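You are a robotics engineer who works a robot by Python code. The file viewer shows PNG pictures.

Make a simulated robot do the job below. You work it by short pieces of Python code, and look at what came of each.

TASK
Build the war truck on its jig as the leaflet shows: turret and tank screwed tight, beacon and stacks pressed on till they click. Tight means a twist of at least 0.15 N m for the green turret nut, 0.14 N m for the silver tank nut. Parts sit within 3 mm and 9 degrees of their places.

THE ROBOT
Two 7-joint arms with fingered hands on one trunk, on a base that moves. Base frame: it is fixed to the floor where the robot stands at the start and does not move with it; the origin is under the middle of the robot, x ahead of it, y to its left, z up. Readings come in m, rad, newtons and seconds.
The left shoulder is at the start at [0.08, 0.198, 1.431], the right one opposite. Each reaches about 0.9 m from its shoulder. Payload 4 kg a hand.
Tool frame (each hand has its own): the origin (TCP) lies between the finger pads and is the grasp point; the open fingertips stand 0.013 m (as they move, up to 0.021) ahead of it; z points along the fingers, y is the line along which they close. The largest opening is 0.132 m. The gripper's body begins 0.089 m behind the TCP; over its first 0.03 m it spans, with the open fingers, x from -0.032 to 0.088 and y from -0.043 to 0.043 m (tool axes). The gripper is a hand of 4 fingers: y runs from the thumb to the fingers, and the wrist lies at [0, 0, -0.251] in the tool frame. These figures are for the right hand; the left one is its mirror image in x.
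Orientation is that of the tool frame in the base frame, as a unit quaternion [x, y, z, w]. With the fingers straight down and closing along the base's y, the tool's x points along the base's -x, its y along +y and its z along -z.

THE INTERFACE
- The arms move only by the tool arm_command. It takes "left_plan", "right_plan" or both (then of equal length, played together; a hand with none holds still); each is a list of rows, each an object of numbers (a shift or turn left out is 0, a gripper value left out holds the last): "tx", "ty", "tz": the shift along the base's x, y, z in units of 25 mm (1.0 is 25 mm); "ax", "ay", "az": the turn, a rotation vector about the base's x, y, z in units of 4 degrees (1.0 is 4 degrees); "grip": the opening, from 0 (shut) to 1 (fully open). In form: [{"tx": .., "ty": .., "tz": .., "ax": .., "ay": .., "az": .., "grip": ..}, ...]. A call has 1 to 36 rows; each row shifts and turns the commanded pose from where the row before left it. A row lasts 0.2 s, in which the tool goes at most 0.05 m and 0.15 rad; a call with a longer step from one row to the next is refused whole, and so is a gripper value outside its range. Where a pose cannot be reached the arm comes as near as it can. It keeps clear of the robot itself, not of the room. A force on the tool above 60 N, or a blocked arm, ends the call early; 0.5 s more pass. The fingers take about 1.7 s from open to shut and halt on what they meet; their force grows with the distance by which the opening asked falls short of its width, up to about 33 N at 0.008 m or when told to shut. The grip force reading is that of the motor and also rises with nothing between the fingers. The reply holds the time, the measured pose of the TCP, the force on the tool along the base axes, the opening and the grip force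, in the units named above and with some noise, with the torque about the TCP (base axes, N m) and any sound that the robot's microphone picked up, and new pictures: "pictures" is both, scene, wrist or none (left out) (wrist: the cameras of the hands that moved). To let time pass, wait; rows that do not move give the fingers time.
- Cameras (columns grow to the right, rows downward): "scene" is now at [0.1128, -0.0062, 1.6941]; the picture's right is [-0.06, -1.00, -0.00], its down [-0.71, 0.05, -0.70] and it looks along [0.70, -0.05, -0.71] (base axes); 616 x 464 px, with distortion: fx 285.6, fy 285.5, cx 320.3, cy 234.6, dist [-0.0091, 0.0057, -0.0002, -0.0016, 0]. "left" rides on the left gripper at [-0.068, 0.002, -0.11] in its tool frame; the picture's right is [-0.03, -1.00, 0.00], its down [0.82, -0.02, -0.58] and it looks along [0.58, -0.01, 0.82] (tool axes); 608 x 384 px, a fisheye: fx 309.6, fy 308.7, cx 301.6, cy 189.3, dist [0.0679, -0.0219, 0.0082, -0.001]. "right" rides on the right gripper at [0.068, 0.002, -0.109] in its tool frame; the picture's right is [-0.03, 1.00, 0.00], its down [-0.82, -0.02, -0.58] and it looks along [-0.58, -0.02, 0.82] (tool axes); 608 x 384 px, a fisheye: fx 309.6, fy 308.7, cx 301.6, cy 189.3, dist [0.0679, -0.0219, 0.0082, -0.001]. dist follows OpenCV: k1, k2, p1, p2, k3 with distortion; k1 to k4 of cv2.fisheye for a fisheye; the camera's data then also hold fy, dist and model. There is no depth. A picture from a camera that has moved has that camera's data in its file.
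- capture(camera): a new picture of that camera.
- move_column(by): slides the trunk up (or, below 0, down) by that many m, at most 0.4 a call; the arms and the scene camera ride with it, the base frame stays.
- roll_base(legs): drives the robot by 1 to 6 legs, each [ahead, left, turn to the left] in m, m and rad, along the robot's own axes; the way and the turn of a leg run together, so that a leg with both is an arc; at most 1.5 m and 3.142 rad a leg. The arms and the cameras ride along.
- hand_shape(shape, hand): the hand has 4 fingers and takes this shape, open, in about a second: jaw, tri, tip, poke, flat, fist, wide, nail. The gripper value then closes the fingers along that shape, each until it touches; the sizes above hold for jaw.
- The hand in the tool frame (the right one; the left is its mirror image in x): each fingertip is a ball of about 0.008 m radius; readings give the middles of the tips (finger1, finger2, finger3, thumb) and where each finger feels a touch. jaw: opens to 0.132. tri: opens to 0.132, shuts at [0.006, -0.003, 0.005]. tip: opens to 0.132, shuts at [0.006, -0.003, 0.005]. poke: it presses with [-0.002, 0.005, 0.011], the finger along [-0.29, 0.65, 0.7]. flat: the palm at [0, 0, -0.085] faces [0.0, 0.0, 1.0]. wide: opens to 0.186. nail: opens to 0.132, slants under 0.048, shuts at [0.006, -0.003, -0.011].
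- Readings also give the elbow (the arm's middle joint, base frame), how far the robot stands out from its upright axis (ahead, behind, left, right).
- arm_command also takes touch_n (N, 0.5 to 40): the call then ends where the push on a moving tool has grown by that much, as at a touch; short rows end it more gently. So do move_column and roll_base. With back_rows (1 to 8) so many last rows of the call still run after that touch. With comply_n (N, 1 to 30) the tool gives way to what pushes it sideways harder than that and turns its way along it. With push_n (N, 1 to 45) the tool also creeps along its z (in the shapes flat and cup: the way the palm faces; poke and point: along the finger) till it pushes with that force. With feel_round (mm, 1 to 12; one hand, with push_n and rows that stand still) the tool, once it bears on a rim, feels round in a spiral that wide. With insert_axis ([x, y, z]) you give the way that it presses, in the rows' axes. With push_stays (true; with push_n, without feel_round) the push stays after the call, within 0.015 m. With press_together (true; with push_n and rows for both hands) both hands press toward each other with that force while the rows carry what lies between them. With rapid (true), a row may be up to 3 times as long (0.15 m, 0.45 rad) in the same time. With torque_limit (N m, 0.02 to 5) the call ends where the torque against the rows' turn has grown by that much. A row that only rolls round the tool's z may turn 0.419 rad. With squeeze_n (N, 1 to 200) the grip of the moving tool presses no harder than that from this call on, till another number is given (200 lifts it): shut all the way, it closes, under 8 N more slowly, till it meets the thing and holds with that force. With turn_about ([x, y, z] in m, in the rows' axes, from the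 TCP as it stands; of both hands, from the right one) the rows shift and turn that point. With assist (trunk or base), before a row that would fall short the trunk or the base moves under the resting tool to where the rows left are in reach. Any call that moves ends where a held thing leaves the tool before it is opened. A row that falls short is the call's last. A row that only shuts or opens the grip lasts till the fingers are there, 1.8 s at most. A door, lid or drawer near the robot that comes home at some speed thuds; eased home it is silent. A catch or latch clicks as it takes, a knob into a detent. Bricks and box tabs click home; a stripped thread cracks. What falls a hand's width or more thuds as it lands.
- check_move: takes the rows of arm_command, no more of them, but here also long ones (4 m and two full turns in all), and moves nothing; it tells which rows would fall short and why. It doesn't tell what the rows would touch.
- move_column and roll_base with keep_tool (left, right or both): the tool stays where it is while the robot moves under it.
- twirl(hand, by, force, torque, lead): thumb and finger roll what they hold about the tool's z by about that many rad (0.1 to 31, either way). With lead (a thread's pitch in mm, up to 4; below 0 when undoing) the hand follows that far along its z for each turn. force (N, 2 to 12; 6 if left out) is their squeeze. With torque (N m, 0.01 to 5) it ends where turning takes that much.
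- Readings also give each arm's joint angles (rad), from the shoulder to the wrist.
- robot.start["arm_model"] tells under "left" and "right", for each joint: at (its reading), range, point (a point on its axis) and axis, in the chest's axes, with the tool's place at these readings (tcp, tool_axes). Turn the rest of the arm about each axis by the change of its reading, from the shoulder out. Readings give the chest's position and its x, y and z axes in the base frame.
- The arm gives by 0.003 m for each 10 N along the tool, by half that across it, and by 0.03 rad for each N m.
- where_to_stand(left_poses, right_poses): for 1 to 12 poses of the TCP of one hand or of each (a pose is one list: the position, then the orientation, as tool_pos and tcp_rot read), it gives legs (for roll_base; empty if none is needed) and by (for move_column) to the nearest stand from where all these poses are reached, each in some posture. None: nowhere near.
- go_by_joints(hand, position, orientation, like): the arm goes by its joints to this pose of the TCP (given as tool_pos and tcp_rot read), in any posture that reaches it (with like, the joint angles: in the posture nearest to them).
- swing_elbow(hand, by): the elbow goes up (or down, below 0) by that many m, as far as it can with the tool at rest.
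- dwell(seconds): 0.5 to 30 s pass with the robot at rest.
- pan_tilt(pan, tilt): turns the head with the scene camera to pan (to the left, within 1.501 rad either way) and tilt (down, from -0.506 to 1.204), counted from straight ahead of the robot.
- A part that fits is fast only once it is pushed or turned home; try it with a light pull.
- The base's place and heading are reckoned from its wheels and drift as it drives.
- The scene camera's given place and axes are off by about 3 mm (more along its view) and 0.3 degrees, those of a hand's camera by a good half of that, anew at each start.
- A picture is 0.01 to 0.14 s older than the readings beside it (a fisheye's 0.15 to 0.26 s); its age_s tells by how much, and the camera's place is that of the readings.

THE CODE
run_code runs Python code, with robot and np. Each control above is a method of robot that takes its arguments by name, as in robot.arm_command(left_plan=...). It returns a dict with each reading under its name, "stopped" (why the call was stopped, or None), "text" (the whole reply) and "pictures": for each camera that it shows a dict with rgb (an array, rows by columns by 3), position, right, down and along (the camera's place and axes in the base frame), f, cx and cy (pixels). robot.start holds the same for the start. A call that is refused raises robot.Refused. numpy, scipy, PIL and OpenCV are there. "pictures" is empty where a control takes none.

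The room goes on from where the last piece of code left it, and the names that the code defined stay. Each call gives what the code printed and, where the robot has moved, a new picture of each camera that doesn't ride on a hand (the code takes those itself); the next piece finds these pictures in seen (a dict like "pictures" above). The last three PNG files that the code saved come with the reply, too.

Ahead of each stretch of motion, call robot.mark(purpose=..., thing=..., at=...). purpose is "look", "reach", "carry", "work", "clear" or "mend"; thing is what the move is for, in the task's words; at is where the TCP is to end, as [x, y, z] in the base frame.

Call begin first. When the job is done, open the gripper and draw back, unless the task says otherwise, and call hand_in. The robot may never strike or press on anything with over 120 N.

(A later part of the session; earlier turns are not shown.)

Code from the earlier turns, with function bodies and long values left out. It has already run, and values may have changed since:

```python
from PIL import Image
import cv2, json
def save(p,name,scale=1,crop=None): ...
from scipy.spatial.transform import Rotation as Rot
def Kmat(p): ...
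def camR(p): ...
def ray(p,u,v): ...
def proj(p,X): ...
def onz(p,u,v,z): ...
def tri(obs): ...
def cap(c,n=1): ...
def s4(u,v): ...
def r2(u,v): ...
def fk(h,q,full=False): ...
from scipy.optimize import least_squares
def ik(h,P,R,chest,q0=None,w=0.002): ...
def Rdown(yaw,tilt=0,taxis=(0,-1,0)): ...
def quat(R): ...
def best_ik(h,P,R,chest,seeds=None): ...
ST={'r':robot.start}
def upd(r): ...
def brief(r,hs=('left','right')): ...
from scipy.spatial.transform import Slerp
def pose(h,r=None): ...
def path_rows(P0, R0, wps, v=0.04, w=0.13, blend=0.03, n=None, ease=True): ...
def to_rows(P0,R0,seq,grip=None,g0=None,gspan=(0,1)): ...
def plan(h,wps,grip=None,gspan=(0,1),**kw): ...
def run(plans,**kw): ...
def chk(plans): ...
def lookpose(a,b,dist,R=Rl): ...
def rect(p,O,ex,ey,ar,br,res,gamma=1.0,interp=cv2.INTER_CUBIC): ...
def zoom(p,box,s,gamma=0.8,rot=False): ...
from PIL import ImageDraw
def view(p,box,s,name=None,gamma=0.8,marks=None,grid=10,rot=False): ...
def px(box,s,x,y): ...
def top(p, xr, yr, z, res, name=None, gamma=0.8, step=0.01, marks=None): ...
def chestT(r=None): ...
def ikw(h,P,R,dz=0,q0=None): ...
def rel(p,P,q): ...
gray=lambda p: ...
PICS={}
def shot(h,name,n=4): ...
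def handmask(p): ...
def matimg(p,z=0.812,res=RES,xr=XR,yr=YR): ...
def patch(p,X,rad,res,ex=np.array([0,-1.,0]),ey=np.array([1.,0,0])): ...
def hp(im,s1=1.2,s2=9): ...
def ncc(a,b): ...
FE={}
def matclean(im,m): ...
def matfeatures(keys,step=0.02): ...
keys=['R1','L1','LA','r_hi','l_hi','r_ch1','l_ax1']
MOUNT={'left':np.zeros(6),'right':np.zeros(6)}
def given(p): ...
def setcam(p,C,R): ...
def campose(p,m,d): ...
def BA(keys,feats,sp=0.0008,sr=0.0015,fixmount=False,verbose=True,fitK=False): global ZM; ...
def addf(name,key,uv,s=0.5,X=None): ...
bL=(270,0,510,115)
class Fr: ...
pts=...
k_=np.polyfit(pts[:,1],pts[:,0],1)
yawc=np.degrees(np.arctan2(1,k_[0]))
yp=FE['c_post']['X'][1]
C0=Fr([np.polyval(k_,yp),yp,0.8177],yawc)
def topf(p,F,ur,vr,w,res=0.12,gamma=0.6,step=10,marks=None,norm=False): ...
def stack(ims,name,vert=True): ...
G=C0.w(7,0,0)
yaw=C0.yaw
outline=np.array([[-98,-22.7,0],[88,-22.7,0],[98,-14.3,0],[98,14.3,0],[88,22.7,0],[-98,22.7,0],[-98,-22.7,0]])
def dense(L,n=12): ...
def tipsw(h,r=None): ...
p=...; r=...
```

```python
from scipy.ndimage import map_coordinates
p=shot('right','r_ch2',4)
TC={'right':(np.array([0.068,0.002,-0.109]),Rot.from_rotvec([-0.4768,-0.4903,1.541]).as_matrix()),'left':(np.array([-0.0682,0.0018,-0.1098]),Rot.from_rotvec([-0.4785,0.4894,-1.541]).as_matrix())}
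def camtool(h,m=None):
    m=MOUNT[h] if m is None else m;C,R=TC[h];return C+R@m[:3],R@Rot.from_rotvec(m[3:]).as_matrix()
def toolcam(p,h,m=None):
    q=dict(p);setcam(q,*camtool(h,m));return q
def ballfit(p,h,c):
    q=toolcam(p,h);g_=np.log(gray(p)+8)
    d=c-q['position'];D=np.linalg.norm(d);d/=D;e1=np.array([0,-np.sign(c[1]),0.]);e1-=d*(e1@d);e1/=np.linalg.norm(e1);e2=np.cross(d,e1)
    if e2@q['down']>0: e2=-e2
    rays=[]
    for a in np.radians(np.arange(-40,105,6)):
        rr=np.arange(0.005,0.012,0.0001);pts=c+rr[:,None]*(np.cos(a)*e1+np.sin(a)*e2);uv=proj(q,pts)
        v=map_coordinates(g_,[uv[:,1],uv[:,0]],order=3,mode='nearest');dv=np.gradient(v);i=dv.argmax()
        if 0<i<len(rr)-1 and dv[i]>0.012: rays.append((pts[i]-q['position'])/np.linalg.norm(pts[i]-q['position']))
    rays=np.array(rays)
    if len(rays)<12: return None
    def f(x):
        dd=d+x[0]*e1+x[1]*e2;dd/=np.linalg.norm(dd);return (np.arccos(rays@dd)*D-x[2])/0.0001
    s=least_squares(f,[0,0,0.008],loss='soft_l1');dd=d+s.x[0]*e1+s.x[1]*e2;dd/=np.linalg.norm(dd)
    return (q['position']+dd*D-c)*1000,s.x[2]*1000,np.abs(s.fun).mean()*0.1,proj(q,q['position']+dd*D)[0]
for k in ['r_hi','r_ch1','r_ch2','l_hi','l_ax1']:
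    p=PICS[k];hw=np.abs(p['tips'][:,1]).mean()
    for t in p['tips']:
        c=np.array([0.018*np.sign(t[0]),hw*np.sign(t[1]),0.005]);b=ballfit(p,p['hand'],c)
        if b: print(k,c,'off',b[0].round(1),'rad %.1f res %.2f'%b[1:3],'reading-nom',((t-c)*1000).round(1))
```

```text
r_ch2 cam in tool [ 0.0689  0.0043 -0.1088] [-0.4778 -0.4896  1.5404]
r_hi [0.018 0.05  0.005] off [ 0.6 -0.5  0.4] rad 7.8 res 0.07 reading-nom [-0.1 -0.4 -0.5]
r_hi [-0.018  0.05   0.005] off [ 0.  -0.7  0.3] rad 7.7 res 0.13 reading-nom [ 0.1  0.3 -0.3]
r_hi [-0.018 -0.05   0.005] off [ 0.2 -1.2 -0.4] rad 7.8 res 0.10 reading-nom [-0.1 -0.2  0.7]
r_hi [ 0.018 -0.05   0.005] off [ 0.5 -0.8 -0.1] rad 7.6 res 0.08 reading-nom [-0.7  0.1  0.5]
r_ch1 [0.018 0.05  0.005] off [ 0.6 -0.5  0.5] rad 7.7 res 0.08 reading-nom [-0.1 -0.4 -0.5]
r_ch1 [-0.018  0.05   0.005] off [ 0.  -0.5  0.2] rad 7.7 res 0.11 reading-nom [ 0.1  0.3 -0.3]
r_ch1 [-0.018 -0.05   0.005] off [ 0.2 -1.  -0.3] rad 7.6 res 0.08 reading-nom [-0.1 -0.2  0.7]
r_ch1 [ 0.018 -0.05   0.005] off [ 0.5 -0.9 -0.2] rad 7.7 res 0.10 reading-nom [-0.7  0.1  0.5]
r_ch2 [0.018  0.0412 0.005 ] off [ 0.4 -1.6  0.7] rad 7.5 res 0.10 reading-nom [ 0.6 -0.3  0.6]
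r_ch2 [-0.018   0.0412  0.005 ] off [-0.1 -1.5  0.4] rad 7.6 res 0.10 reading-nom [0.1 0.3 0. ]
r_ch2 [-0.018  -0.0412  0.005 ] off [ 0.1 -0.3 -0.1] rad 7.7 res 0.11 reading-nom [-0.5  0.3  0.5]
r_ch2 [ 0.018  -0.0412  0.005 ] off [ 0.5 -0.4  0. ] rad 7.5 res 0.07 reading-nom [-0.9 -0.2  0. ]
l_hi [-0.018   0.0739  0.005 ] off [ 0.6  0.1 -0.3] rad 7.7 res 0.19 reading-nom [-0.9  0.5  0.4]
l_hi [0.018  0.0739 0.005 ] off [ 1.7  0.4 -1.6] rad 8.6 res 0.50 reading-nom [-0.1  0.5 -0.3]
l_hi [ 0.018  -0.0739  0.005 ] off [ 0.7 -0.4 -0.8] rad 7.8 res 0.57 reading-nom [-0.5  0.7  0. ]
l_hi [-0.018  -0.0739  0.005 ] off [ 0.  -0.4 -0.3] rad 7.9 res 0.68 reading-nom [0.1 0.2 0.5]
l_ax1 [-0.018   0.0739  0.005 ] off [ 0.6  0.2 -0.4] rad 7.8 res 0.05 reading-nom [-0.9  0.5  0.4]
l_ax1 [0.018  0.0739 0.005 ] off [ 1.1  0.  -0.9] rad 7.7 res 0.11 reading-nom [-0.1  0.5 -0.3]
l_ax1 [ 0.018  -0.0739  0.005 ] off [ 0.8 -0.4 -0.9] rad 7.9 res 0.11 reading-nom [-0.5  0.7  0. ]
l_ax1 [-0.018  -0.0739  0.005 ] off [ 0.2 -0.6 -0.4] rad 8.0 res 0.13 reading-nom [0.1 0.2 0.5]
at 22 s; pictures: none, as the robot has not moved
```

```python
TC['right']=(TC['right'][0]+[-0.0003,0.00085,-0.0001],TC['right'][1]);TC['left']=(TC['left'][0]+[-0.00065,0.00015,0.0005],TC['left'][1])
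_shot=shot
def shot(h,name,n=4):
    p=cap(h,n);p['hand']=h;r=ST['r'];p['tool']=pose(h);p['tips']=np.array(r[h+'_fingertips']);p['q']=r[h+'_joint angles']
    given(p)
    # fuse the two noisy poses (camera's and tool's)
    P,R=p['tool'];C2=P+R@NOM[h][0];R2=R@NOM[h][1];C1,R1_=p['g']
    Rm=Rot.from_matrix([R1_,R2]).mean().as_matrix();p['g']=((C1+C2)/2,Rm)
    setcam(p,*campose(p,MOUNT[h],np.zeros(6)));PICS[name]=p;return p
NOM={'right':(np.array([0.068,0.002,-0.1093]),Rot.from_rotvec([-0.4768,-0.4903,1.541]).as_matrix()),'left':(np.array([-0.0684,0.0018,-0.1098]),Rot.from_rotvec([-0.4785,0.4894,-1.541]).as_matrix())}
def toolof(p):
    C,R=camtool(p['hand']);Rt=camR(p)@R.T;return p['position']-Rt@C,Rt
def seg(a,b,step=1.5):
    a=np.array(a,float);b=np.array(b,float);L=np.linalg.norm(b-a);n=max(2,int(L/step));t=(np.arange(n)+.5)/n
    return np.hstack([a+t[:,None]*(b-a),np.tile((b-a)/L,(n,1))])
def poly(L,step=1.5): return np.vstack([seg(L[i],L[i+1],step) for i in range(len(L)-1)])
def circ(c,r,a0=0,a1=360,n=None,e1=(1,0,0),e2=(0,1,0)):
    n=n or max(6,int(abs(a1-a0)/360*2*np.pi*r/0.8));a=np.radians(a0+(np.arange(n)+.5)/n*(a1-a0))[:,None];e1=np.array(e1,float);e2=np.array(e2,float)
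    return np.hstack([np.array(c,float)+r*(np.cos(a)*e1+np.sin(a)*e2),-np.sin(a)*e1+np.cos(a)*e2])
def edge_search(p,F,E,rng=3.0,thr=0.03):
    if 'log' not in p: p['log']=np.log(p['rgb'].astype(np.float32)+8)
    if 'sq' not in p: p['sq']=(p['rgb'].astype(np.float32)/128.)
    uv=proj(p,F.w(E[:,:3]));t=proj(p,F.w(E[:,:3]+0.1*E[:,3:6]))-uv;t/=np.linalg.norm(t,axis=1,keepdims=True)+1e-12;n=np.stack([-t[:,1],t[:,0]],1)
    s=np.arange(-rng-.5,rng+.51,0.125);pos=uv[:,None]+s[None,:,None]*n[:,None]
    v=0
    for k in (-1,0,1):
        q=(pos+k*t[:,None]*0.8).astype(np.float32)
        v=v+np.stack([map_coordinates(p['sq'][...,c],[q[...,1],q[...,0]],order=1,mode='nearest') for c in range(3)],-1)/3
    from scipy.ndimage import gaussian_filter1d
    dv=np.linalg.norm(gaussian_filter1d(v,4,axis=1,order=1),axis=2)/0.125/np.sqrt(3)
    lv=v.mean((1,2))+0.06
    w=dv*np.exp(-0.5*(s/(rng*1.2))**2);i=np.clip(w.argmax(1),1,len(s)-2);ar=np.arange(len(uv))
    for _ in range(6):
        i=np.clip(i+np.argmax(np.stack([dv[ar,i-1],dv[ar,i]+1e-9,dv[ar,i+1]]),0)-1,1,len(s)-2)
    H,W=p['rgb'].shape[:2]
    ok=(dv[ar,i]/lv>thr)&(np.abs(s[i])<rng)&(uv[:,0]>2)&(uv[:,0]<W-3)&(uv[:,1]>2)&(uv[:,1]<H-3)
    return uv+s[i][:,None]*n,n,ok
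def moved(F,x):
    return Fr(F.O+F.R@x[:3]/1000,R=F.R@Rot.from_rotvec(np.radians(x[3:6])).as_matrix())
def fit(pe,F,sig=(5,5,0.8,0.15,0.15,5),rngs=(4,2.5,1.5),thr=0.03,pts=None,verbose=True):
    # pe: list of (picture, edges). pts: list of (picture, local point, uv)
    x=np.zeros(6);sig=np.array(sig,float)
    for rng in rngs:
        Fx=moved(F,x);M=[(p,E,)+edge_search(p,Fx,E,rng,thr) for p,E in pe]
        def f(x):
            Fx=moved(F,x);out=[]
            for p,E,uv,n,ok in M:
                e=((proj(p,Fx.w(E[:,:3]))-uv)*n).sum(1)[ok]/0.3
                out.append(np.sign(e)*np.sqrt(2*np.log1p(e**2/2))*0.5)
            for p,L,uv in (pts or []): out.append((proj(p,Fx.w(L))[0]-uv)/0.3)
            return np.concatenate(out+[x/sig])
        s=least_squares(f,x,diff_step=None,x_scale=1.0,method='trf');x=s.x
    Fx=moved(F,x);sd=np.sqrt(np.diag(np.linalg.inv(s.jac.T@s.jac)))
    if verbose:
        print('fit d',x.round(2),'sd',sd.round(2),[ '%d/%d med %.2f'%(ok.sum(),len(ok),np.median(np.abs(((proj(p,Fx.w(E[:,:3]))-uv)*n).sum(1)[ok]))) for p,E,uv,n,ok in M if ok.any()])
    return Fx
def show(p,F,E,s=None,pad=12,gamma=0.6,extra=None,maxw=1300,maxh=1000,box=None):
    uv=proj(p,F.w(E[:,:3]));H,W=p['rgb'].shape[:2]
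    box=box or (max(0,int(uv[:,0].min())-pad),max(0,int(uv[:,1].min())-pad),min(W,int(uv[:,0].max())+pad),min(H,int(uv[:,1].max())+pad))
    s=s or min(maxw/(box[2]-box[0]),maxh/(box[3]-box[1]),12);s=np.floor(s*2)/2
    im=view(p,box,s,None,gamma);d=ImageDraw.Draw(im)
    for uvs,col in [(uv,(0,255,0))]+[(proj(p,X),c) for X,c in (extra or [])]:
        for u,v in uvs:
            x,y=(u-box[0]+.5)*s-.5,(v-box[1]+.5)*s-.5;d.ellipse([x-1,y-1,x+1,y+1],fill=col)
    print('box',box,'s',s)
    return im
def intool(p,F):
    P,R=toolof(p);return Fr(R.T@(F.O-P),R=R.T@F.R)
def outtool(P,R,G): return Fr(P+R@G.O,R=R@G.R)
E_ch=np.vstack([poly(outline[:-1]),circ((-23.4,0,0),2.3),circ((29.5,0,0),3.8)])
for k in ['r_ch1','r_ch2']:
    F=fit([(PICS[k],E_ch)],C0);print(F.O,F.yaw,'tool in part',F.l(toolof(PICS[k])[0]),toolof(PICS[k])[0])
show(PICS['r_ch2'],F,E_ch).save('a.png')
```

```text
fit d [-0.59 -0.06  1.73 -0.01  0.45 -0.08] sd [0.18 0.04 0.3  0.15 0.12 0.05] ['271/330 med 0.40']
[ 0.8114 -0.2028  0.8194] 95.04163274479382 tool in part [ 6.1271  0.9327 87.8752] [ 0.8099 -0.1961  0.9073]
fit d [-1.93  1.68  2.36 -0.    0.48  0.22] sd [0.11 0.03 0.15 0.15 0.1  0.04] ['254/330 med 0.35']
[ 0.8098 -0.2043  0.8201] 95.34036582780405 tool in part [ 6.7857 -1.8649 19.5129] [ 0.811  -0.1972  0.8395]
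box (221, 0, 372, 284) s 3.5
at 22 s; pictures: a.png
```

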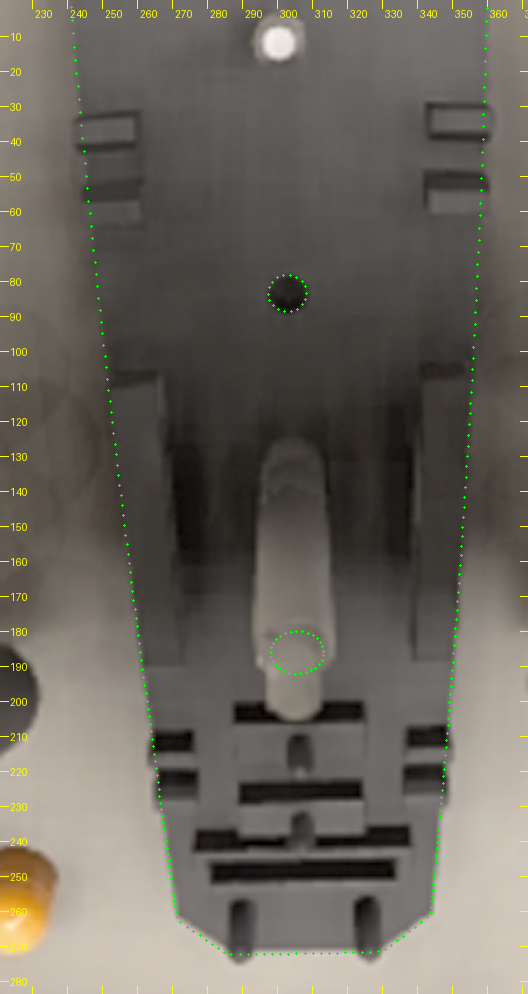

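```python
def row(d=(0,0,0),a=(0,0,0),grip=None):
    r=dict(tx=float(d[0]/0.025),ty=float(d[1]/0.025),tz=float(d[2]/0.025),ax=float(a[0]/4),ay=float(a[1]/4),az=float(a[2]/4))
    if grip is not None: r['grip']=float(grip)
    return r
def arm(h,rows,**kw):
    r=upd(robot.arm_command(**{h+'_plan':rows},**kw));return r
def extra(r):
    known=('time','left_','right_','trunk','robot x','stands','chest','head')
    print([l for l in r['text'].split('\n') if not l.startswith(known)])
r=arm('right',[row((-0.0009,0,-0.004)),row((-0.0009,0,-0.004))]+[row((0,0,-0.0015))]*8,touch_n=2)
brief(r,['right']);extra(r);print(r['text'])
```

```text
t 23.6 stopped: stopped in row 6 (right hand): the force on the tool changed by as much as was asked; the commanded pose now lies on the row's line, as far along as the tool got
right pos [ 0.809  -0.1956  0.8262] yaw 95.1 z [ 0.001  0.004 -1.   ] F [0.5, 0.6, -0.7] M [-0.03, 0.03, 0.0] w 0.0663 gf 0.1 q [0.017, 0.187, 0.737, 0.909, 0.848, -2.306, -2.082]
["right joints allow a turn about the tool's z of: [5.236, -1.047]", "stopped in row 6 (right hand): the force on the tool changed by as much as was asked; the commanded pose now lies on the row's line, as far along as the tool got"]
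time: 23.6
left_tool_pos: [0.6779, 0.2365, 0.9036]
left_tcp_rot: [0.72, -0.694, 0.002, 0.0]
left_wrist_force: [-0.3, 0.1, -0.3]
left_moment: [-0.03, 0.02, -0.02]
left_gripper_width: 0.1317
left_grip_force: 0.1
left_shape: jaw
left_fingertips: [[-0.0189, 0.0744, 0.0054], [0.0179, 0.0744, 0.0047], [0.0175, -0.0732, 0.005], [-0.0179, -0.0737, 0.0055]]
left_joint angles: [0.099, 0.234, 0.937, 0.777, 2.135, 2.534, -1.393]
left_elbow: [0.4022, 0.1158, 1.0778]
right_tool_pos: [0.809, -0.1956, 0.8262]
right_tcp_rot: [0.738, -0.675, -0.001, -0.002]
right_wrist_force: [0.5, 0.6, -0.7]
right_moment: [-0.03, 0.03, 0.0]
right_gripper_width: 0.0663
right_grip_force: 0.1
right_shape: jaw
right_fingertips: [[0.0186, 0.0409, 0.0056], [-0.0179, 0.0415, 0.005], [-0.0185, -0.0409, 0.0055], [0.0171, -0.0414, 0.005]]
right_joint angles: [0.017, 0.187, 0.737, 0.909, 0.848, -2.306, -2.082]
right_elbow: [0.5159, -0.2885, 1.0371]
right joints allow a turn about the tool's z of: [5.236, -1.047]
trunk travel left (down, up): [-0.683, 0.157]
robot x, y, heading: [0.1976, -0.1812, 0.314]
stands out: [0.673, 0.275, 0.342, 0.3]
chest position: [0.2025, -0.1815, 1.2729]
chest axes: [[0.9492, 0.3147, -0.003], [-0.3147, 0.9492, -0.0001], [0.0029, 0.0011, 1.0]]
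head pan, tilt: [-0.281, 1.0]
stopped in row 6 (right hand): the force on the tool changed by as much as was asked; the commanded pose now lies on the row's line, as far along as the tool got
at 24 s; pictures: scene
```

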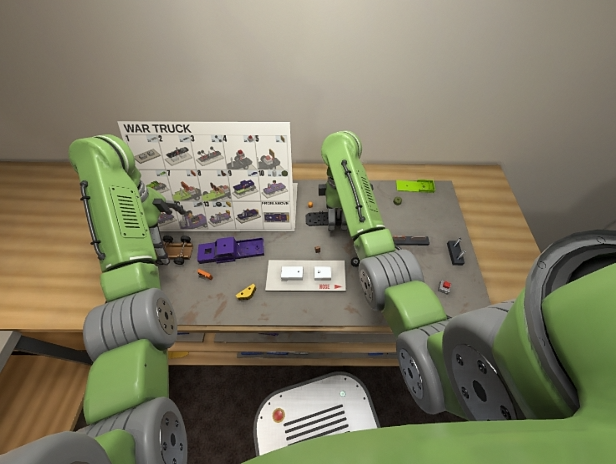

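```python
r=arm('right',[row(grip=0.25),row()],squeeze_n=18)
brief(r,['right']);extra(r);print(r['right_fingertips'])
p=shot('right','r_ch3',4)
view(p,(190,0,420,300),4.5,'a.png',0.55)
```

```text
t 24.9 stopped: None
right pos [ 0.809  -0.1957  0.826 ] yaw 95.1 z [ 0.003  0.006 -1.   ] F [-0.2, -0.4, 0.9] M [-0.04, -0.02, 0.01] w 0.0407 gf 17.7 q [0.017, 0.187, 0.737, 0.909, 0.848, -2.304, -2.082]
["right joints allow a turn about the tool's z of: [5.236, -1.047]"]
[[0.0178, 0.0274, 0.0045], [-0.0186, 0.0274, 0.0051], [-0.0179, -0.0272, 0.0053], [0.0182, -0.0273, 0.0035]]
at 25 s; pictures: scene, a.png
```

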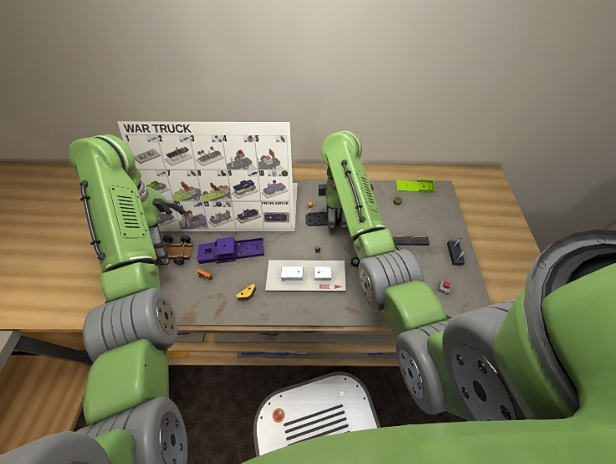

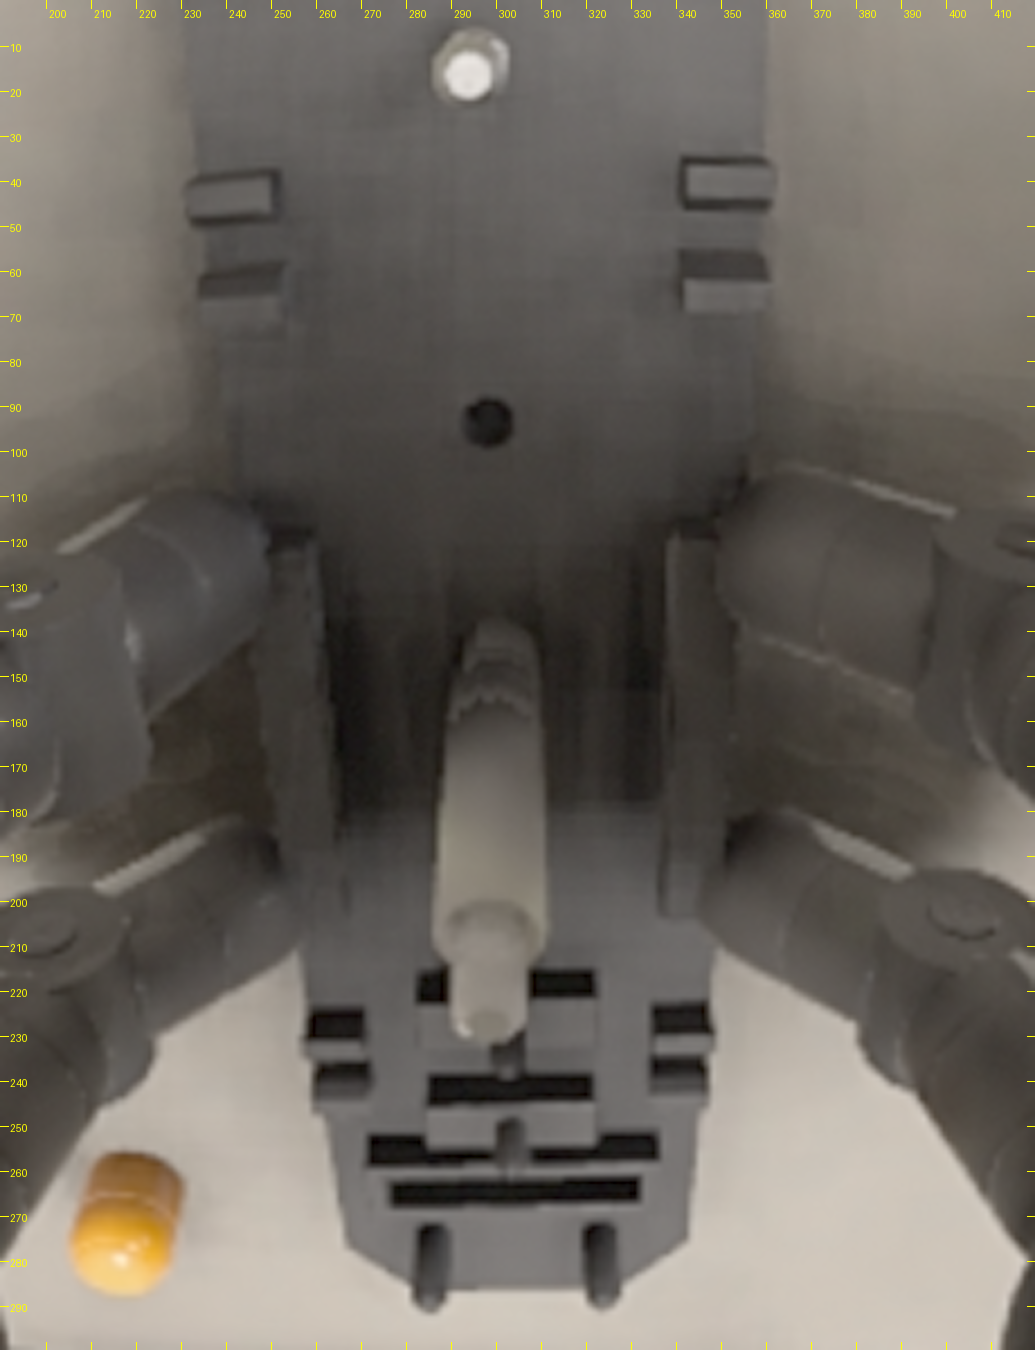

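```python
a,b,c=[FE[n]['X'] for n in ['j_rear_near','j_nose_near','j_nose_far']]
yj=np.degrees(np.arctan2(*(b-a)[[1,0]]));J=Fr((a+c)/2,yj);J.O[2]=0.8218;print(J.O,J.yaw,[J.l(x).round(1) for x in (a,b,c)])
stack([topf(PICS[k],J,(-110,110),(-48,48),18,0.19,gamma=1.3) for k in ['L1','l_hi']]+[topf(PICS['r_hi'],J,(-110,110),(-48,30),18,0.19,gamma=1.3)],'a.png')
```

```text
[ 0.6178 -0.1196  0.8218] -87.73742653099679 [array([-103.1,  -43.6,    0.3]), array([103.9, -43.6,  -0.2]), array([103.1,  43.6,   0.1])]
at 25 s; pictures: a.png
```

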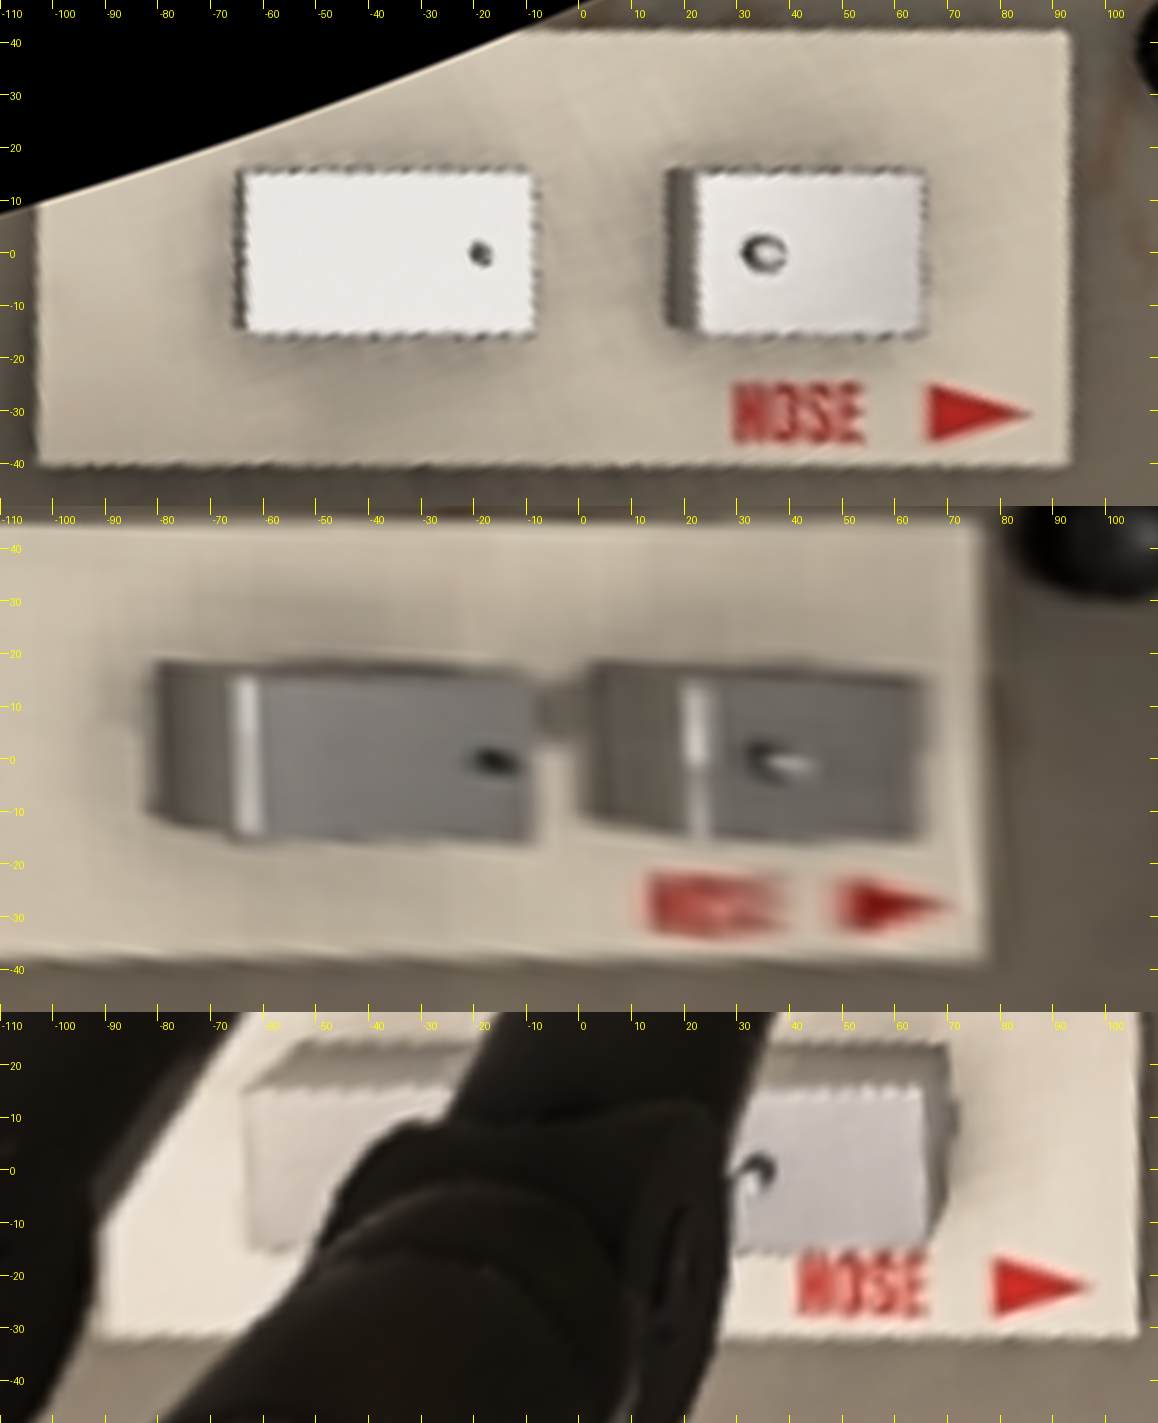

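```python
P,R=pose('right');T=J.w(11.2,0,0)
wps=[((P[0],P[1],0.885),None),((0.72,-0.165,0.895),Rdown(5)),((T[0],T[1],0.888),Rdown(J.yaw)),((T[0],T[1],0.866),None)]
pr=plan('right',wps,v=0.035,w=0.14,blend=0.025)+[row()]
chk({'right':pr})
robot.mark(purpose='carry',thing='chassis',at=[float(T[0]),float(T[1]),0.854])
r=run({'right':pr});brief(r,['right']);print(r['right_fingertips'],r['chest position'])
p=shot('right','r_j1',6)
E_jig=np.vstack([poly([(-103.5,-43.6,0),(103.5,-43.6,0),(103.5,43.6,0),(-103.5,43.6,0)],2),poly([(75,-26.6,0),(95.8,-32.8,0),(75,-38.6,0),(75,-26.6,0)])])
show(p,J,E_jig,box=(130,0,480,330),s=4).save('a.png')
```

```text
check 29 rows: every row is in reach
right fingertips at the last pose, as now bent (base frame): [[0.645, -0.111, 0.862], [0.646, -0.147, 0.861], [0.593, -0.15, 0.861], [0.591, -0.114, 0.862]]
Traceback (most recent call last):
  File "code33", line 7, in <module>
    r=run({'right':pr});brief(r,['right']);print(r['right_fingertips'],r['chest position'])
  File "code9", line 49, in run
    r=upd(robot.arm_command(**{h+'_plan':p[i:i+m] for h,p in plans.items()},**kw))
          ~~~~~~~~~~~~~~~~~^^^^^^^^^^^^^^^^^^^^^^^^^^^^^^^^^^^^^^^^^^^^^^^^^^^^^^
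Refused: row 6 steps farther than a row can; nothing moved
at 25 s; pictures: scene
```

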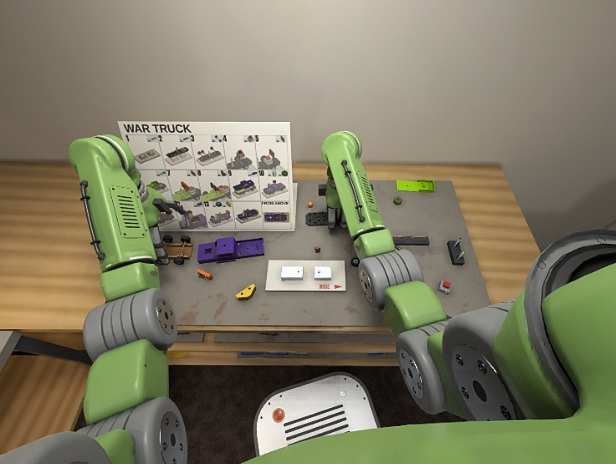

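```python
_pr=path_rows
def path_rows(P0,R0,wps,v=0.04,w=0.14,blend=0.03,n=None,ease=True,slow_end=0,slow_start=0):
    D=[(np.array(P0,float),R0)]+_pr(P0,R0,wps,v=v,w=w,blend=blend,n=240,ease=False)
    Pa=np.array([d[0] for d in D]);Ra=Rot.from_matrix(np.array([d[1] for d in D]))
    ds=np.linalg.norm(np.diff(Pa,axis=0),axis=1);S=np.r_[0,np.cumsum(ds)];vv=np.full(len(ds),float(v))
    if slow_end: vv=np.minimum(vv,0.008+v*np.clip((S[-1]-S[1:])/slow_end,0,1))
    if slow_start: vv=np.minimum(vv,0.008+v*np.clip(S[:-1]/slow_start,0,1))
    dt=np.maximum(np.maximum(ds/vv,(Ra[1:]*Ra[:-1].inv()).magnitude()/w),1e-9);T=np.r_[0,np.cumsum(dt)]
    def prof(m):
        k=np.arange(m)+0.5;return np.minimum(1,np.minimum(k,m-k)/1.5) if ease else np.ones(m)
    m=1
    while prof(m).sum()<T[-1]: m+=1
    m=max(m,n or 0);sp=prof(m);ts=np.minimum(np.cumsum(sp)/sp.sum()*T[-1],T[-1]);sl=Slerp(T,Ra)
    return [(np.array([np.interp(t,T,Pa[:,k]) for k in range(3)]),sl(t).as_matrix()) for t in ts]
pr=plan('right',wps,v=0.035,w=0.14,blend=0.025,slow_start=0.03,slow_end=0.03)+[row()]
chk({'right':pr})
r=run({'right':pr});brief(r,['right']);print(r['right_fingertips'],r['chest position'])
p=shot('right','r_j1',6)
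E_jig=np.vstack([poly([(-103.5,-43.6,0),(103.5,-43.6,0),(103.5,43.6,0),(-103.5,43.6,0)],2),poly([(75,-26.6,0),(95.8,-32.8,0),(75,-38.6,0),(75,-26.6,0)])])
show(p,J,E_jig,box=(130,0,480,330),s=4).save('a.png')
```

```text
check 29 rows: every row is in reach
right fingertips at the last pose, as now bent (base frame): [[0.645, -0.111, 0.862], [0.647, -0.147, 0.861], [0.593, -0.15, 0.861], [0.591, -0.114, 0.862]]
t 30.9 stopped: None
right pos [ 0.6179 -0.1302  0.8679] yaw -87.4 z [ 0.004  0.002 -1.   ] F [0.2, -0.1, -0.8] M [-0.02, -0.02, 0.03] w 0.0407 gf 18.0 q [-0.33, -0.712, 1.642, 0.911, 0.855, -2.323, 1.461]
[[0.0178, 0.0274, 0.0045], [-0.0172, 0.027, 0.0038], [-0.0179, -0.0272, 0.0053], [0.0182, -0.0273, 0.0035]] [0.2008, -0.1807, 1.2713]
box (130, 0, 480, 330) s 4.0
at 31 s; pictures: scene, a.png
```

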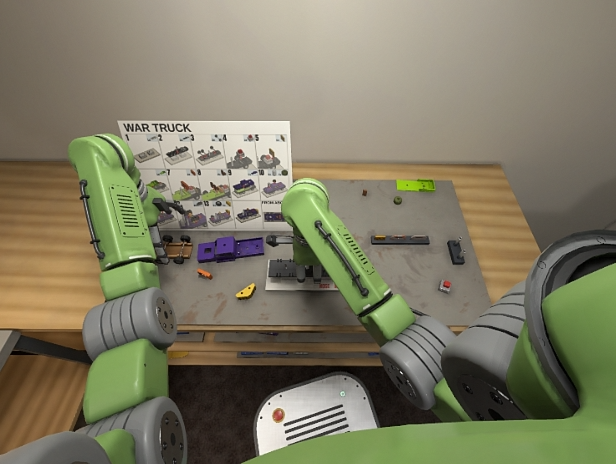

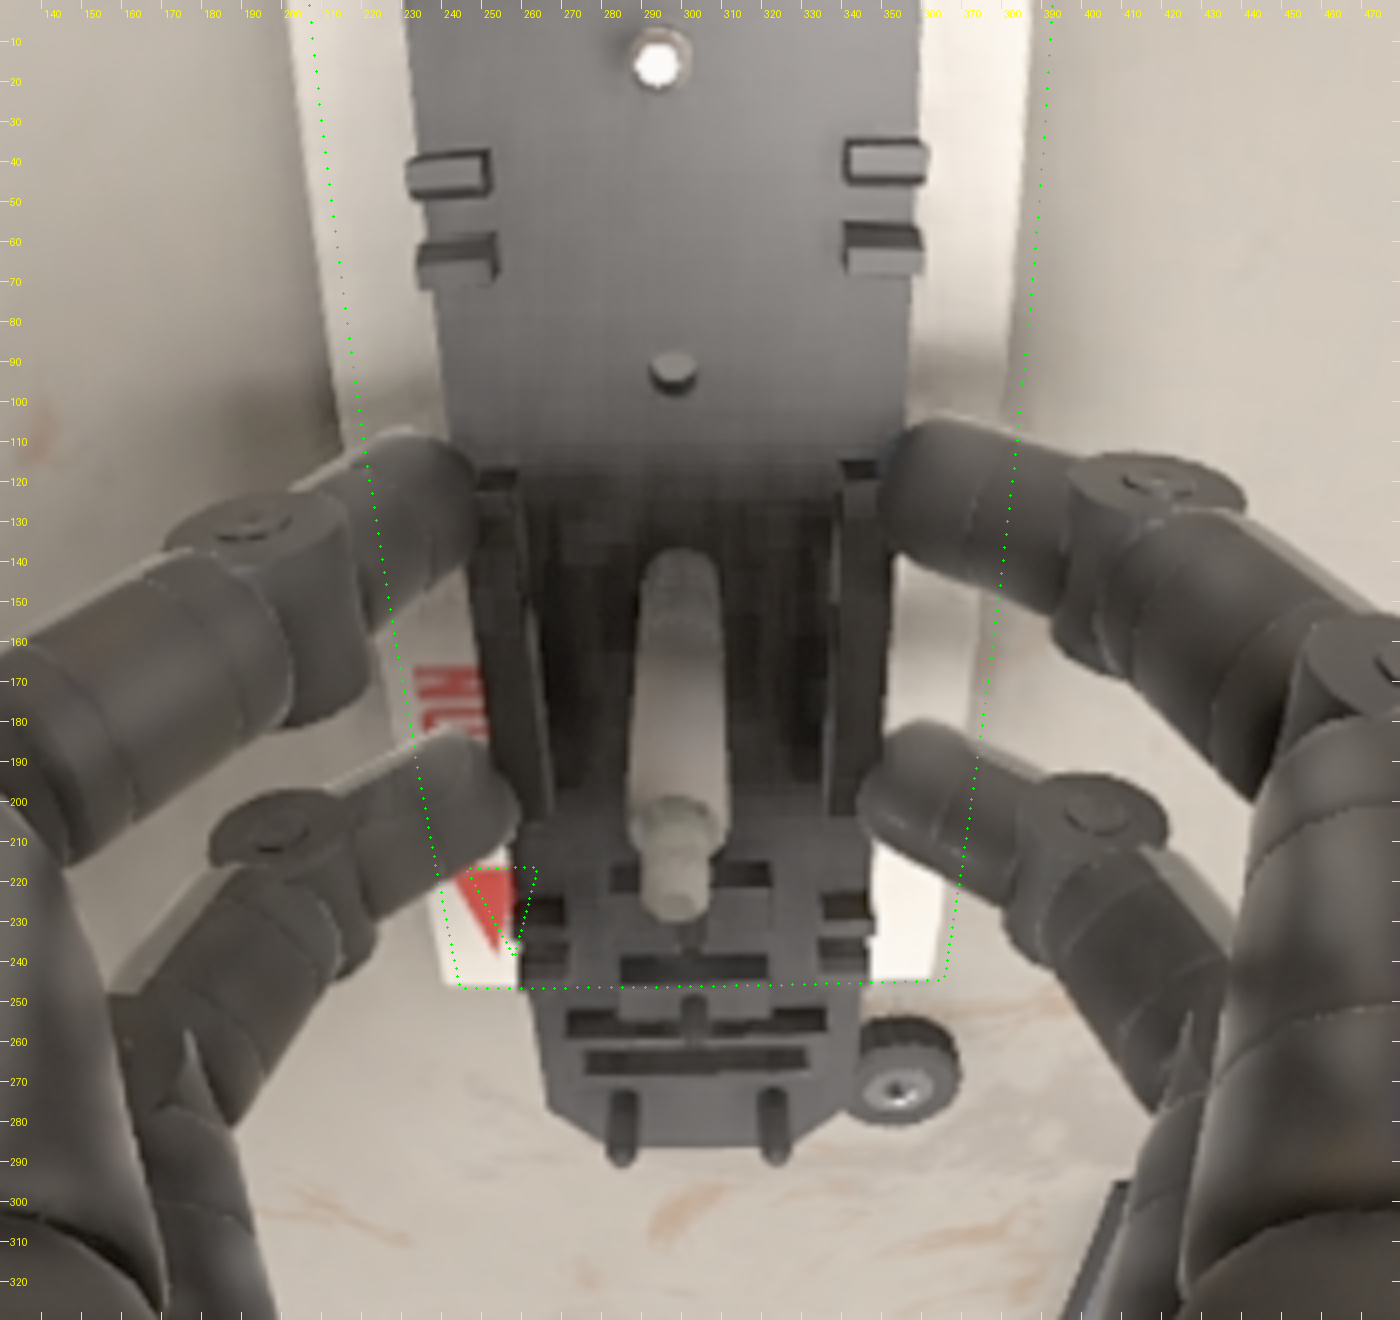

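```python
def rematch(k,thr=0.8):
    p=PICS[k];res=0.0007;rad=0.0126;srch=0.0056;m=int(round(srch/res));n=0
    for nm,f in FE.items():
        if not f.get('mat'): continue
        X=f['X'];d=X-p['position']
        if d@p['along']<0.05 or -d[2]/np.linalg.norm(d)<0.35: continue
        im,ok=patch(p,X,rad+srch,res)
        if not ok or not matclean(im,m//2): continue
        h_=hp(im);best=None
        for rk in f['obs']:
            if rk==k: continue
            im2,ok2=patch(PICS[rk],X,rad+srch,res);s,dx,dy,ev=ncc(hp(im2)[m:-m,m:-m],h_)
            if s>thr and ev>0.008 and (best is None or s>best[0]): best=(s,dx,dy)
        if best: f['obs'][k]=proj(p,X+np.array([-best[2]*res,-best[1]*res,0]))[0];n+=1
    return n
print(rematch('r_j1'),rematch('r_ch2'))
bj=(130,0,480,330)
addf('j_nose_near','r_j1',px(bj,4,444,984));addf('j_nose_far','r_j1',px(bj,4,931,979));addf('wheelhole','r_j1',px(bj,4,899,1091))
addf('j_arrowtip','r_j1',px(bj,4,499,957));addf('j_arrowtip','L1',px(bL,6,1017,568));addf('j_arrowtip','R1',px((360,55),6,519,160))
addf('j_N','r_j1',px(bj,4,414,666));addf('j_N','L1',px(bL,6,747,489));addf('j_N','R1',px((360,55),6,787,237))
keys+=['r_j1','r_ch2']
b3=(221,0,372,284)
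for n,a in [('c_stud',(279,42)),('c_hole_s',(288,292)),('c_side_f',(176,912)),('c_side_n',(432,909)),('c_post',(295,702))]: addf(n,'r_ch2',px(b3,3.5,*a))
BA(keys,FE,sp=0.0008)
for n,f in FE.items():
    if not f.get('mat'): print(n,(J if n[0]!='c' else C0).l(f['X']).round(1),{k:float(np.linalg.norm(proj(PICS[k],f['X'])[0]-v).round(1)) for k,v in f['obs'].items()})
```

```text
15 7
R1 79 med 0.09 max 0.70 [-0.5  0.5  0.5  0.5 -0.7  0.2]
L1 75 med 0.11 max 0.51 [-0.4 -0.8 -0.2 -0.4  1.   0.4]
LA 8 med 0.28 max 0.65 [-1.1 -0.3 -0.  -0.3  0.9 -1. ]
r_hi 29 med 0.10 max 0.42 [ 0.2 -0.3 -0.3  0.4 -0.1  0.8]
l_hi 46 med 0.10 max 0.49 [ 0.7 -0.  -0.3  0.4 -1.2 -0. ]
r_ch1 26 med 0.10 max 0.48 [ 0.2  0.3 -0.2  0.4 -0.7 -0.5]
l_ax1 5 med 0.10 max 0.18 [-0.8  0.4  0.7 -0.1  0.7  0. ]
r_j1 20 med 0.12 max 0.39 [ 0.8 -0.2  0.1 -0.3 -0.4  0.6]
r_ch2 12 med 0.16 max 0.49 [ 0.8  0.5 -0.2  0.  -0.5 -1.7]
mount L [ 1.1 -0.5 -3.1  0.3 -0.6  0.6] sd [0.7 0.9 0.9 1.3 1.3 1.4] 
mount R [ 0.6  0.5  1.  -4.8 -2.3  0.2] sd [0.6 0.8 0.9 1.1 1.3 1.4] ZM 0.8130 +- 0.0012
j_nose_near [103.3 -44.5   0.3] {'L1': 0.3, 'R1': 0.4, 'r_j1': 0.4}
j_nose_far [102.8  42.7   1.2] {'L1': 0.3, 'R1': 0.1, 'r_j1': 0.2}
j_rear_near [-103.3  -44.     1.1] {'L1': 0.0, 'R1': 0.0}
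wheelhole [133.6  39.6   1.6] {'L1': 0.3, 'R1': 0.3, 'r_j1': 0.2}
blk_rear_near [-63.6 -15.6  18.8] {'L1': 0.2, 'R1': 0.2}
blk_rear_far [-64.2  14.9  18.9] {'L1': 0.2, 'R1': 0.2}
c_hole_s [-23.    0.9   1. ] {'LA': 0.0, 'R1': 0.2, 'r_ch1': 0.3, 'r_hi': 0.2, 'r_ch2': 0.2}
c_hole_l [29.9  1.   1.3] {'LA': 0.1, 'R1': 0.2, 'r_ch1': 0.1, 'r_hi': 0.1}
c_rear_far [-97.3 -22.    0.4] {'LA': 0.3, 'R1': 0.3}
c_post [ 0.4  1.  50.8] {'r_ch1': 0.2, 'r_hi': 0.1, 'LA': 0.3, 'R1': 0.5, 'r_ch2': 0.2}
c_nose_f [ 98.2 -13.5  -0.2] {'r_ch1': 0.1, 'r_hi': 0.1, 'R1': 0.0}
c_nose_n [98.1 15.2  0.2] {'r_ch1': 0.1, 'r_hi': 0.0, 'LA': 0.2}
c_side_f [ 87.8 -22.    0.2] {'r_ch1': 0.5, 'r_hi': 0.3, 'LA': 0.4, 'r_ch2': 0.5}
c_side_n [88.2 23.7  0.2] {'r_ch1': 0.1, 'r_hi': 0.4, 'LA': 0.4, 'r_ch2': 0.5}
c_stud [-53.8   0.9  19.6] {'r_ch1': 0.3, 'LA': 0.7, 'R1': 0.7, 'r_ch2': 0.2}
j_arrowtip [ 94.7 -33.4   2.2] {'r_j1': 0.2, 'L1': 0.5, 'R1': 0.1}
j_N [ 35.4 -39.3   2. ] {'r_j1': 0.1, 'L1': 0.2, 'R1': 0.1}
at 31 s; pictures: none, as the robot has not moved
```

```python
def refitC0():
    pts=np.array([FE[n]['X'] for n in ['c_stud','c_hole_s','c_post','c_hole_l']]+[(FE['c_nose_f']['X']+FE['c_nose_n']['X'])/2,(FE['c_side_f']['X']+FE['c_side_n']['X'])/2])
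    k_=np.polyfit(pts[:,1],pts[:,0],1);yp=FE['c_post']['X'][1]
    return Fr([np.polyval(k_,yp),yp,np.mean([FE[n]['X'][2] for n in ['c_hole_s','c_hole_l','c_nose_f','c_nose_n','c_side_f','c_side_n']])],np.degrees(np.arctan2(1,k_[0])))
C0=refitC0();CM={n:C0.l(FE[n]['X']) for n in FE if n.startswith('c_')};print(C0.O,C0.yaw,{k:v.round(1).tolist() for k,v in CM.items()})
J=fit([(PICS[k],E_jig) for k in ['L1','R1','r_j1','r_hi']],Fr(J.O+[-0.0005,0,0.001],J.yaw),sig=(2,2,1,0.01,0.01,1),rngs=(2,1.5));print(J.O,J.yaw)
mk=[(circ((-19,0,0),2.0)[:,:2],(0,255,0),1),(circ((34,0,0),3.4)[:,:2],(0,255,0),1)]
stack([topf(PICS[k],J,(-30,45),(-9,9),18,0.055,gamma=1.3,step=5,marks=mk) for k in ['L1','r_hi','R1']],'a.png')
p=PICS['r_j1']
obs=[(p,np.array([-54.1,0,19.]),px(bj,4,657,64)),(p,np.array([-23.4,0,0.]),px(bj,4,673,373)),(p,np.array([0,0,50.]),px(bj,4,676,901)),(p,np.array([87.8,22.8,0]),px(bj,4,857,1101)),(p,np.array([87.8,-22.8,0]),px(bj,4,547,1107))]
Pt,Rt=toolof(p);F0=outtool(Pt,Rt,Fr([0.0068,0,0.0077],R=np.diag([-1.,1,-1])))
E_ch2=np.vstack([seg((-56,-22.8,0),(-49,-22.8,0)),seg((-56,22.8,0),(-49,22.8,0)),seg((-32,-22.8,0),(-22,-22.8,0)),seg((-32,22.8,0),(-22,22.8,0)),poly([(58,-22.8,0),(87.8,-22.8,0),(97.8,-14.3,0)]),seg((97.8,-7,0),(97.8,7,0)),seg((58,22.8,0),(70,22.8,0)),circ((-23.4,0,0),2.4)])
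F=fit([(p,E_ch2)],F0,sig=(3,3,0.7,0.7,0.5,3),pts=obs,rngs=(3,2))
for _,L,uv in obs: print(proj(p,F.w(L))[0]-uv)
print('hole_s in jig',J.l(F.w(-23.4,0,-5.3)),'hole_l',J.l(F.w(29.5,0,-5.3)),'rot',np.degrees(Rot.from_matrix(J.R.T@F.R).as_rotvec()))
```

```text
[ 0.8103 -0.2018  0.8182] 95.10110437979783 {'c_hole_s': [-23.5, -0.0, 0.6], 'c_hole_l': [29.4, 0.1, 0.8], 'c_rear_far': [-97.7, -23.0, -0.1], 'c_post': [0.0, 0.1, 50.3], 'c_nose_f': [97.8, -14.4, -0.6], 'c_nose_n': [97.7, 14.3, -0.3], 'c_side_f': [87.4, -22.9, -0.2], 'c_side_n': [87.7, 22.8, -0.3], 'c_stud': [-54.2, -0.1, 19.2]}
fit d [-0.23 -0.26 -0.58 -0.   -0.   -0.05] sd [0.06 0.03 0.07 0.01 0.01 0.03] ['234/285 med 0.13', '249/285 med 0.13', '195/285 med 0.50', '230/285 med 0.25']
[ 0.617  -0.1193  0.8222] -87.7876356671117
fit d [ 0.83  0.72 -0.9  -0.01  0.19  0.07] sd [0.08 0.04 0.12 0.1  0.06 0.04] ['82/82 med 0.25']
[-0.0631  0.1154]
[ 0.1371 -0.3805]
[0.1079 0.288 ]
[-1.4594  0.731 ]
[0.4037 0.5307]
hole_s in jig [-18.5316   1.0845  31.9548] hole_l [34.3662  1.5253 31.7429] rot [0.2115 0.2303 0.477 ]
at 31 s; pictures: a.png
```

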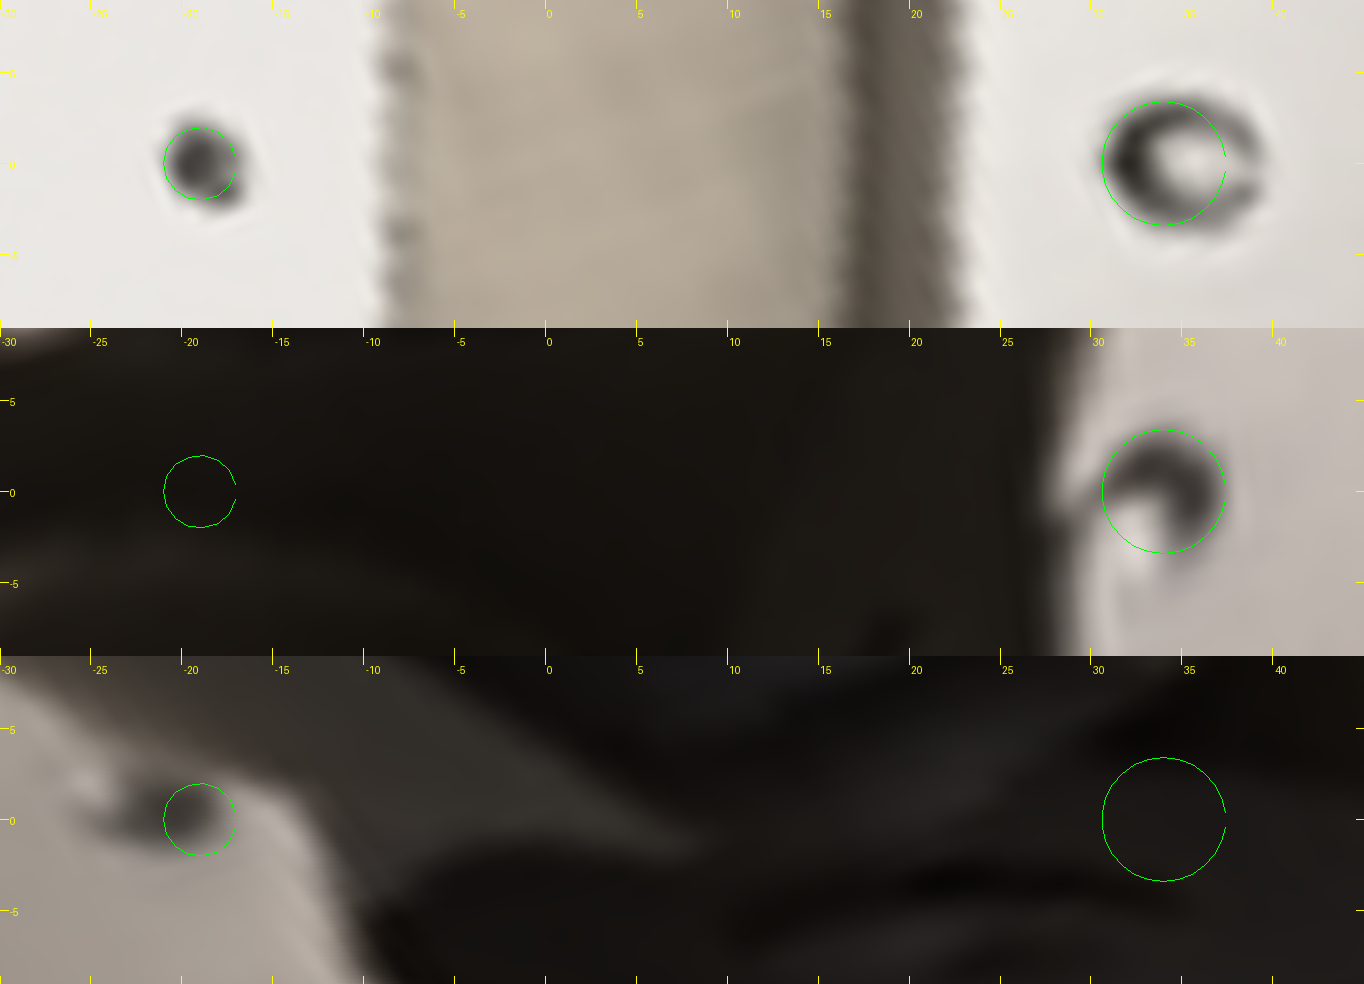

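```python
Ej=np.vstack([seg((-50,-43.6,0),(-8,-43.6,0)),seg((-50,43.6,0),(-12,43.6,0)),seg((22,43.6,0),(42,43.6,0)),seg((25,-43.6,0),(42,-43.6,0)),poly([(80,-43.6,0),(103.3,-43.6,0),(103.3,-32,0)]),poly([(80,43.6,0),(103.3,43.6,0),(103.3,32,0)])])
Jp=fit([(p,Ej)],J,sig=(0.5,2,0.3,0.1,0.05,1),rngs=(2.5,1.5))
hs,hl=Jp.l(F.w(-23.4,0,-5.3)),Jp.l(F.w(29.5,0,-5.3));print(hs,hl)
def correction(p,Fnow,Fgoal):
    # tool shift (m) and turn (deg rotvec) that bring Fnow to Fgoal
    Pt,Rt=toolof(p);dR=Fgoal.R@Fnow.R.T;Pn=Fgoal.O+dR@(Pt-Fnow.O)
    return Pn-Pt,np.degrees(Rot.from_matrix(dR).as_rotvec())
goal=Fr(Jp.w(4.45,0,18.3+5.3),R=Jp.R)
d,a=correction(p,F,goal);print(d*1000,a)
robot.mark(purpose='carry',thing='chassis',at=(toolof(p)[0]+d).tolist())
z0=ST['r']['right_tool_pos'][2]
rows=[row((d[0]/2,d[1]/2,-0.002),a/2),row((d[0]/2,d[1]/2,-0.003),a/2)]+[row((0,0,-0.0015))]*8
r=arm('right',rows,touch_n=4);brief(r,['right']);print('sank',z0-r['right_tool_pos'][2]);extra(r)
q=shot('right','r_j2',4)
show(q,Jp,Ej,box=(190,0,420,300),s=4).save('a.png')
```

```text
fit d [ 0.1  -0.24  0.07  0.03  0.    0.07] sd [0.22 0.04 0.12 0.09 0.05 0.04] ['120/121 med 0.13']
[-18.6273   1.3627  31.8863] [34.271   1.7416 31.6774]
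[ -1.5365   0.3218 -13.4688] [-0.2337  0.1701 -0.4102]
t 33.4 stopped: stopped in row 10 (right hand): the force on the tool changed by as much as was asked; the commanded pose now lies on the row's line, as far along as the tool got
right pos [ 0.6164 -0.1308  0.8539] yaw -87.9 z [ 0.003  0.    -1.   ] F [-0.5, 0.2, -1.3] M [0.01, 0.02, 0.0] w 0.0408 gf 17.9 q [-0.335, -0.675, 1.543, 0.988, 0.874, -2.349, 1.492]
sank 0.014000000000000012
["right joints allow a turn about the tool's z of: [1.571, -4.887]", "stopped in row 10 (right hand): the force on the tool changed by as much as was asked; the commanded pose now lies on the row's line, as far along as the tool got"]
box (190, 0, 420, 300) s 4.0
at 33 s; pictures: scene, a.png
```

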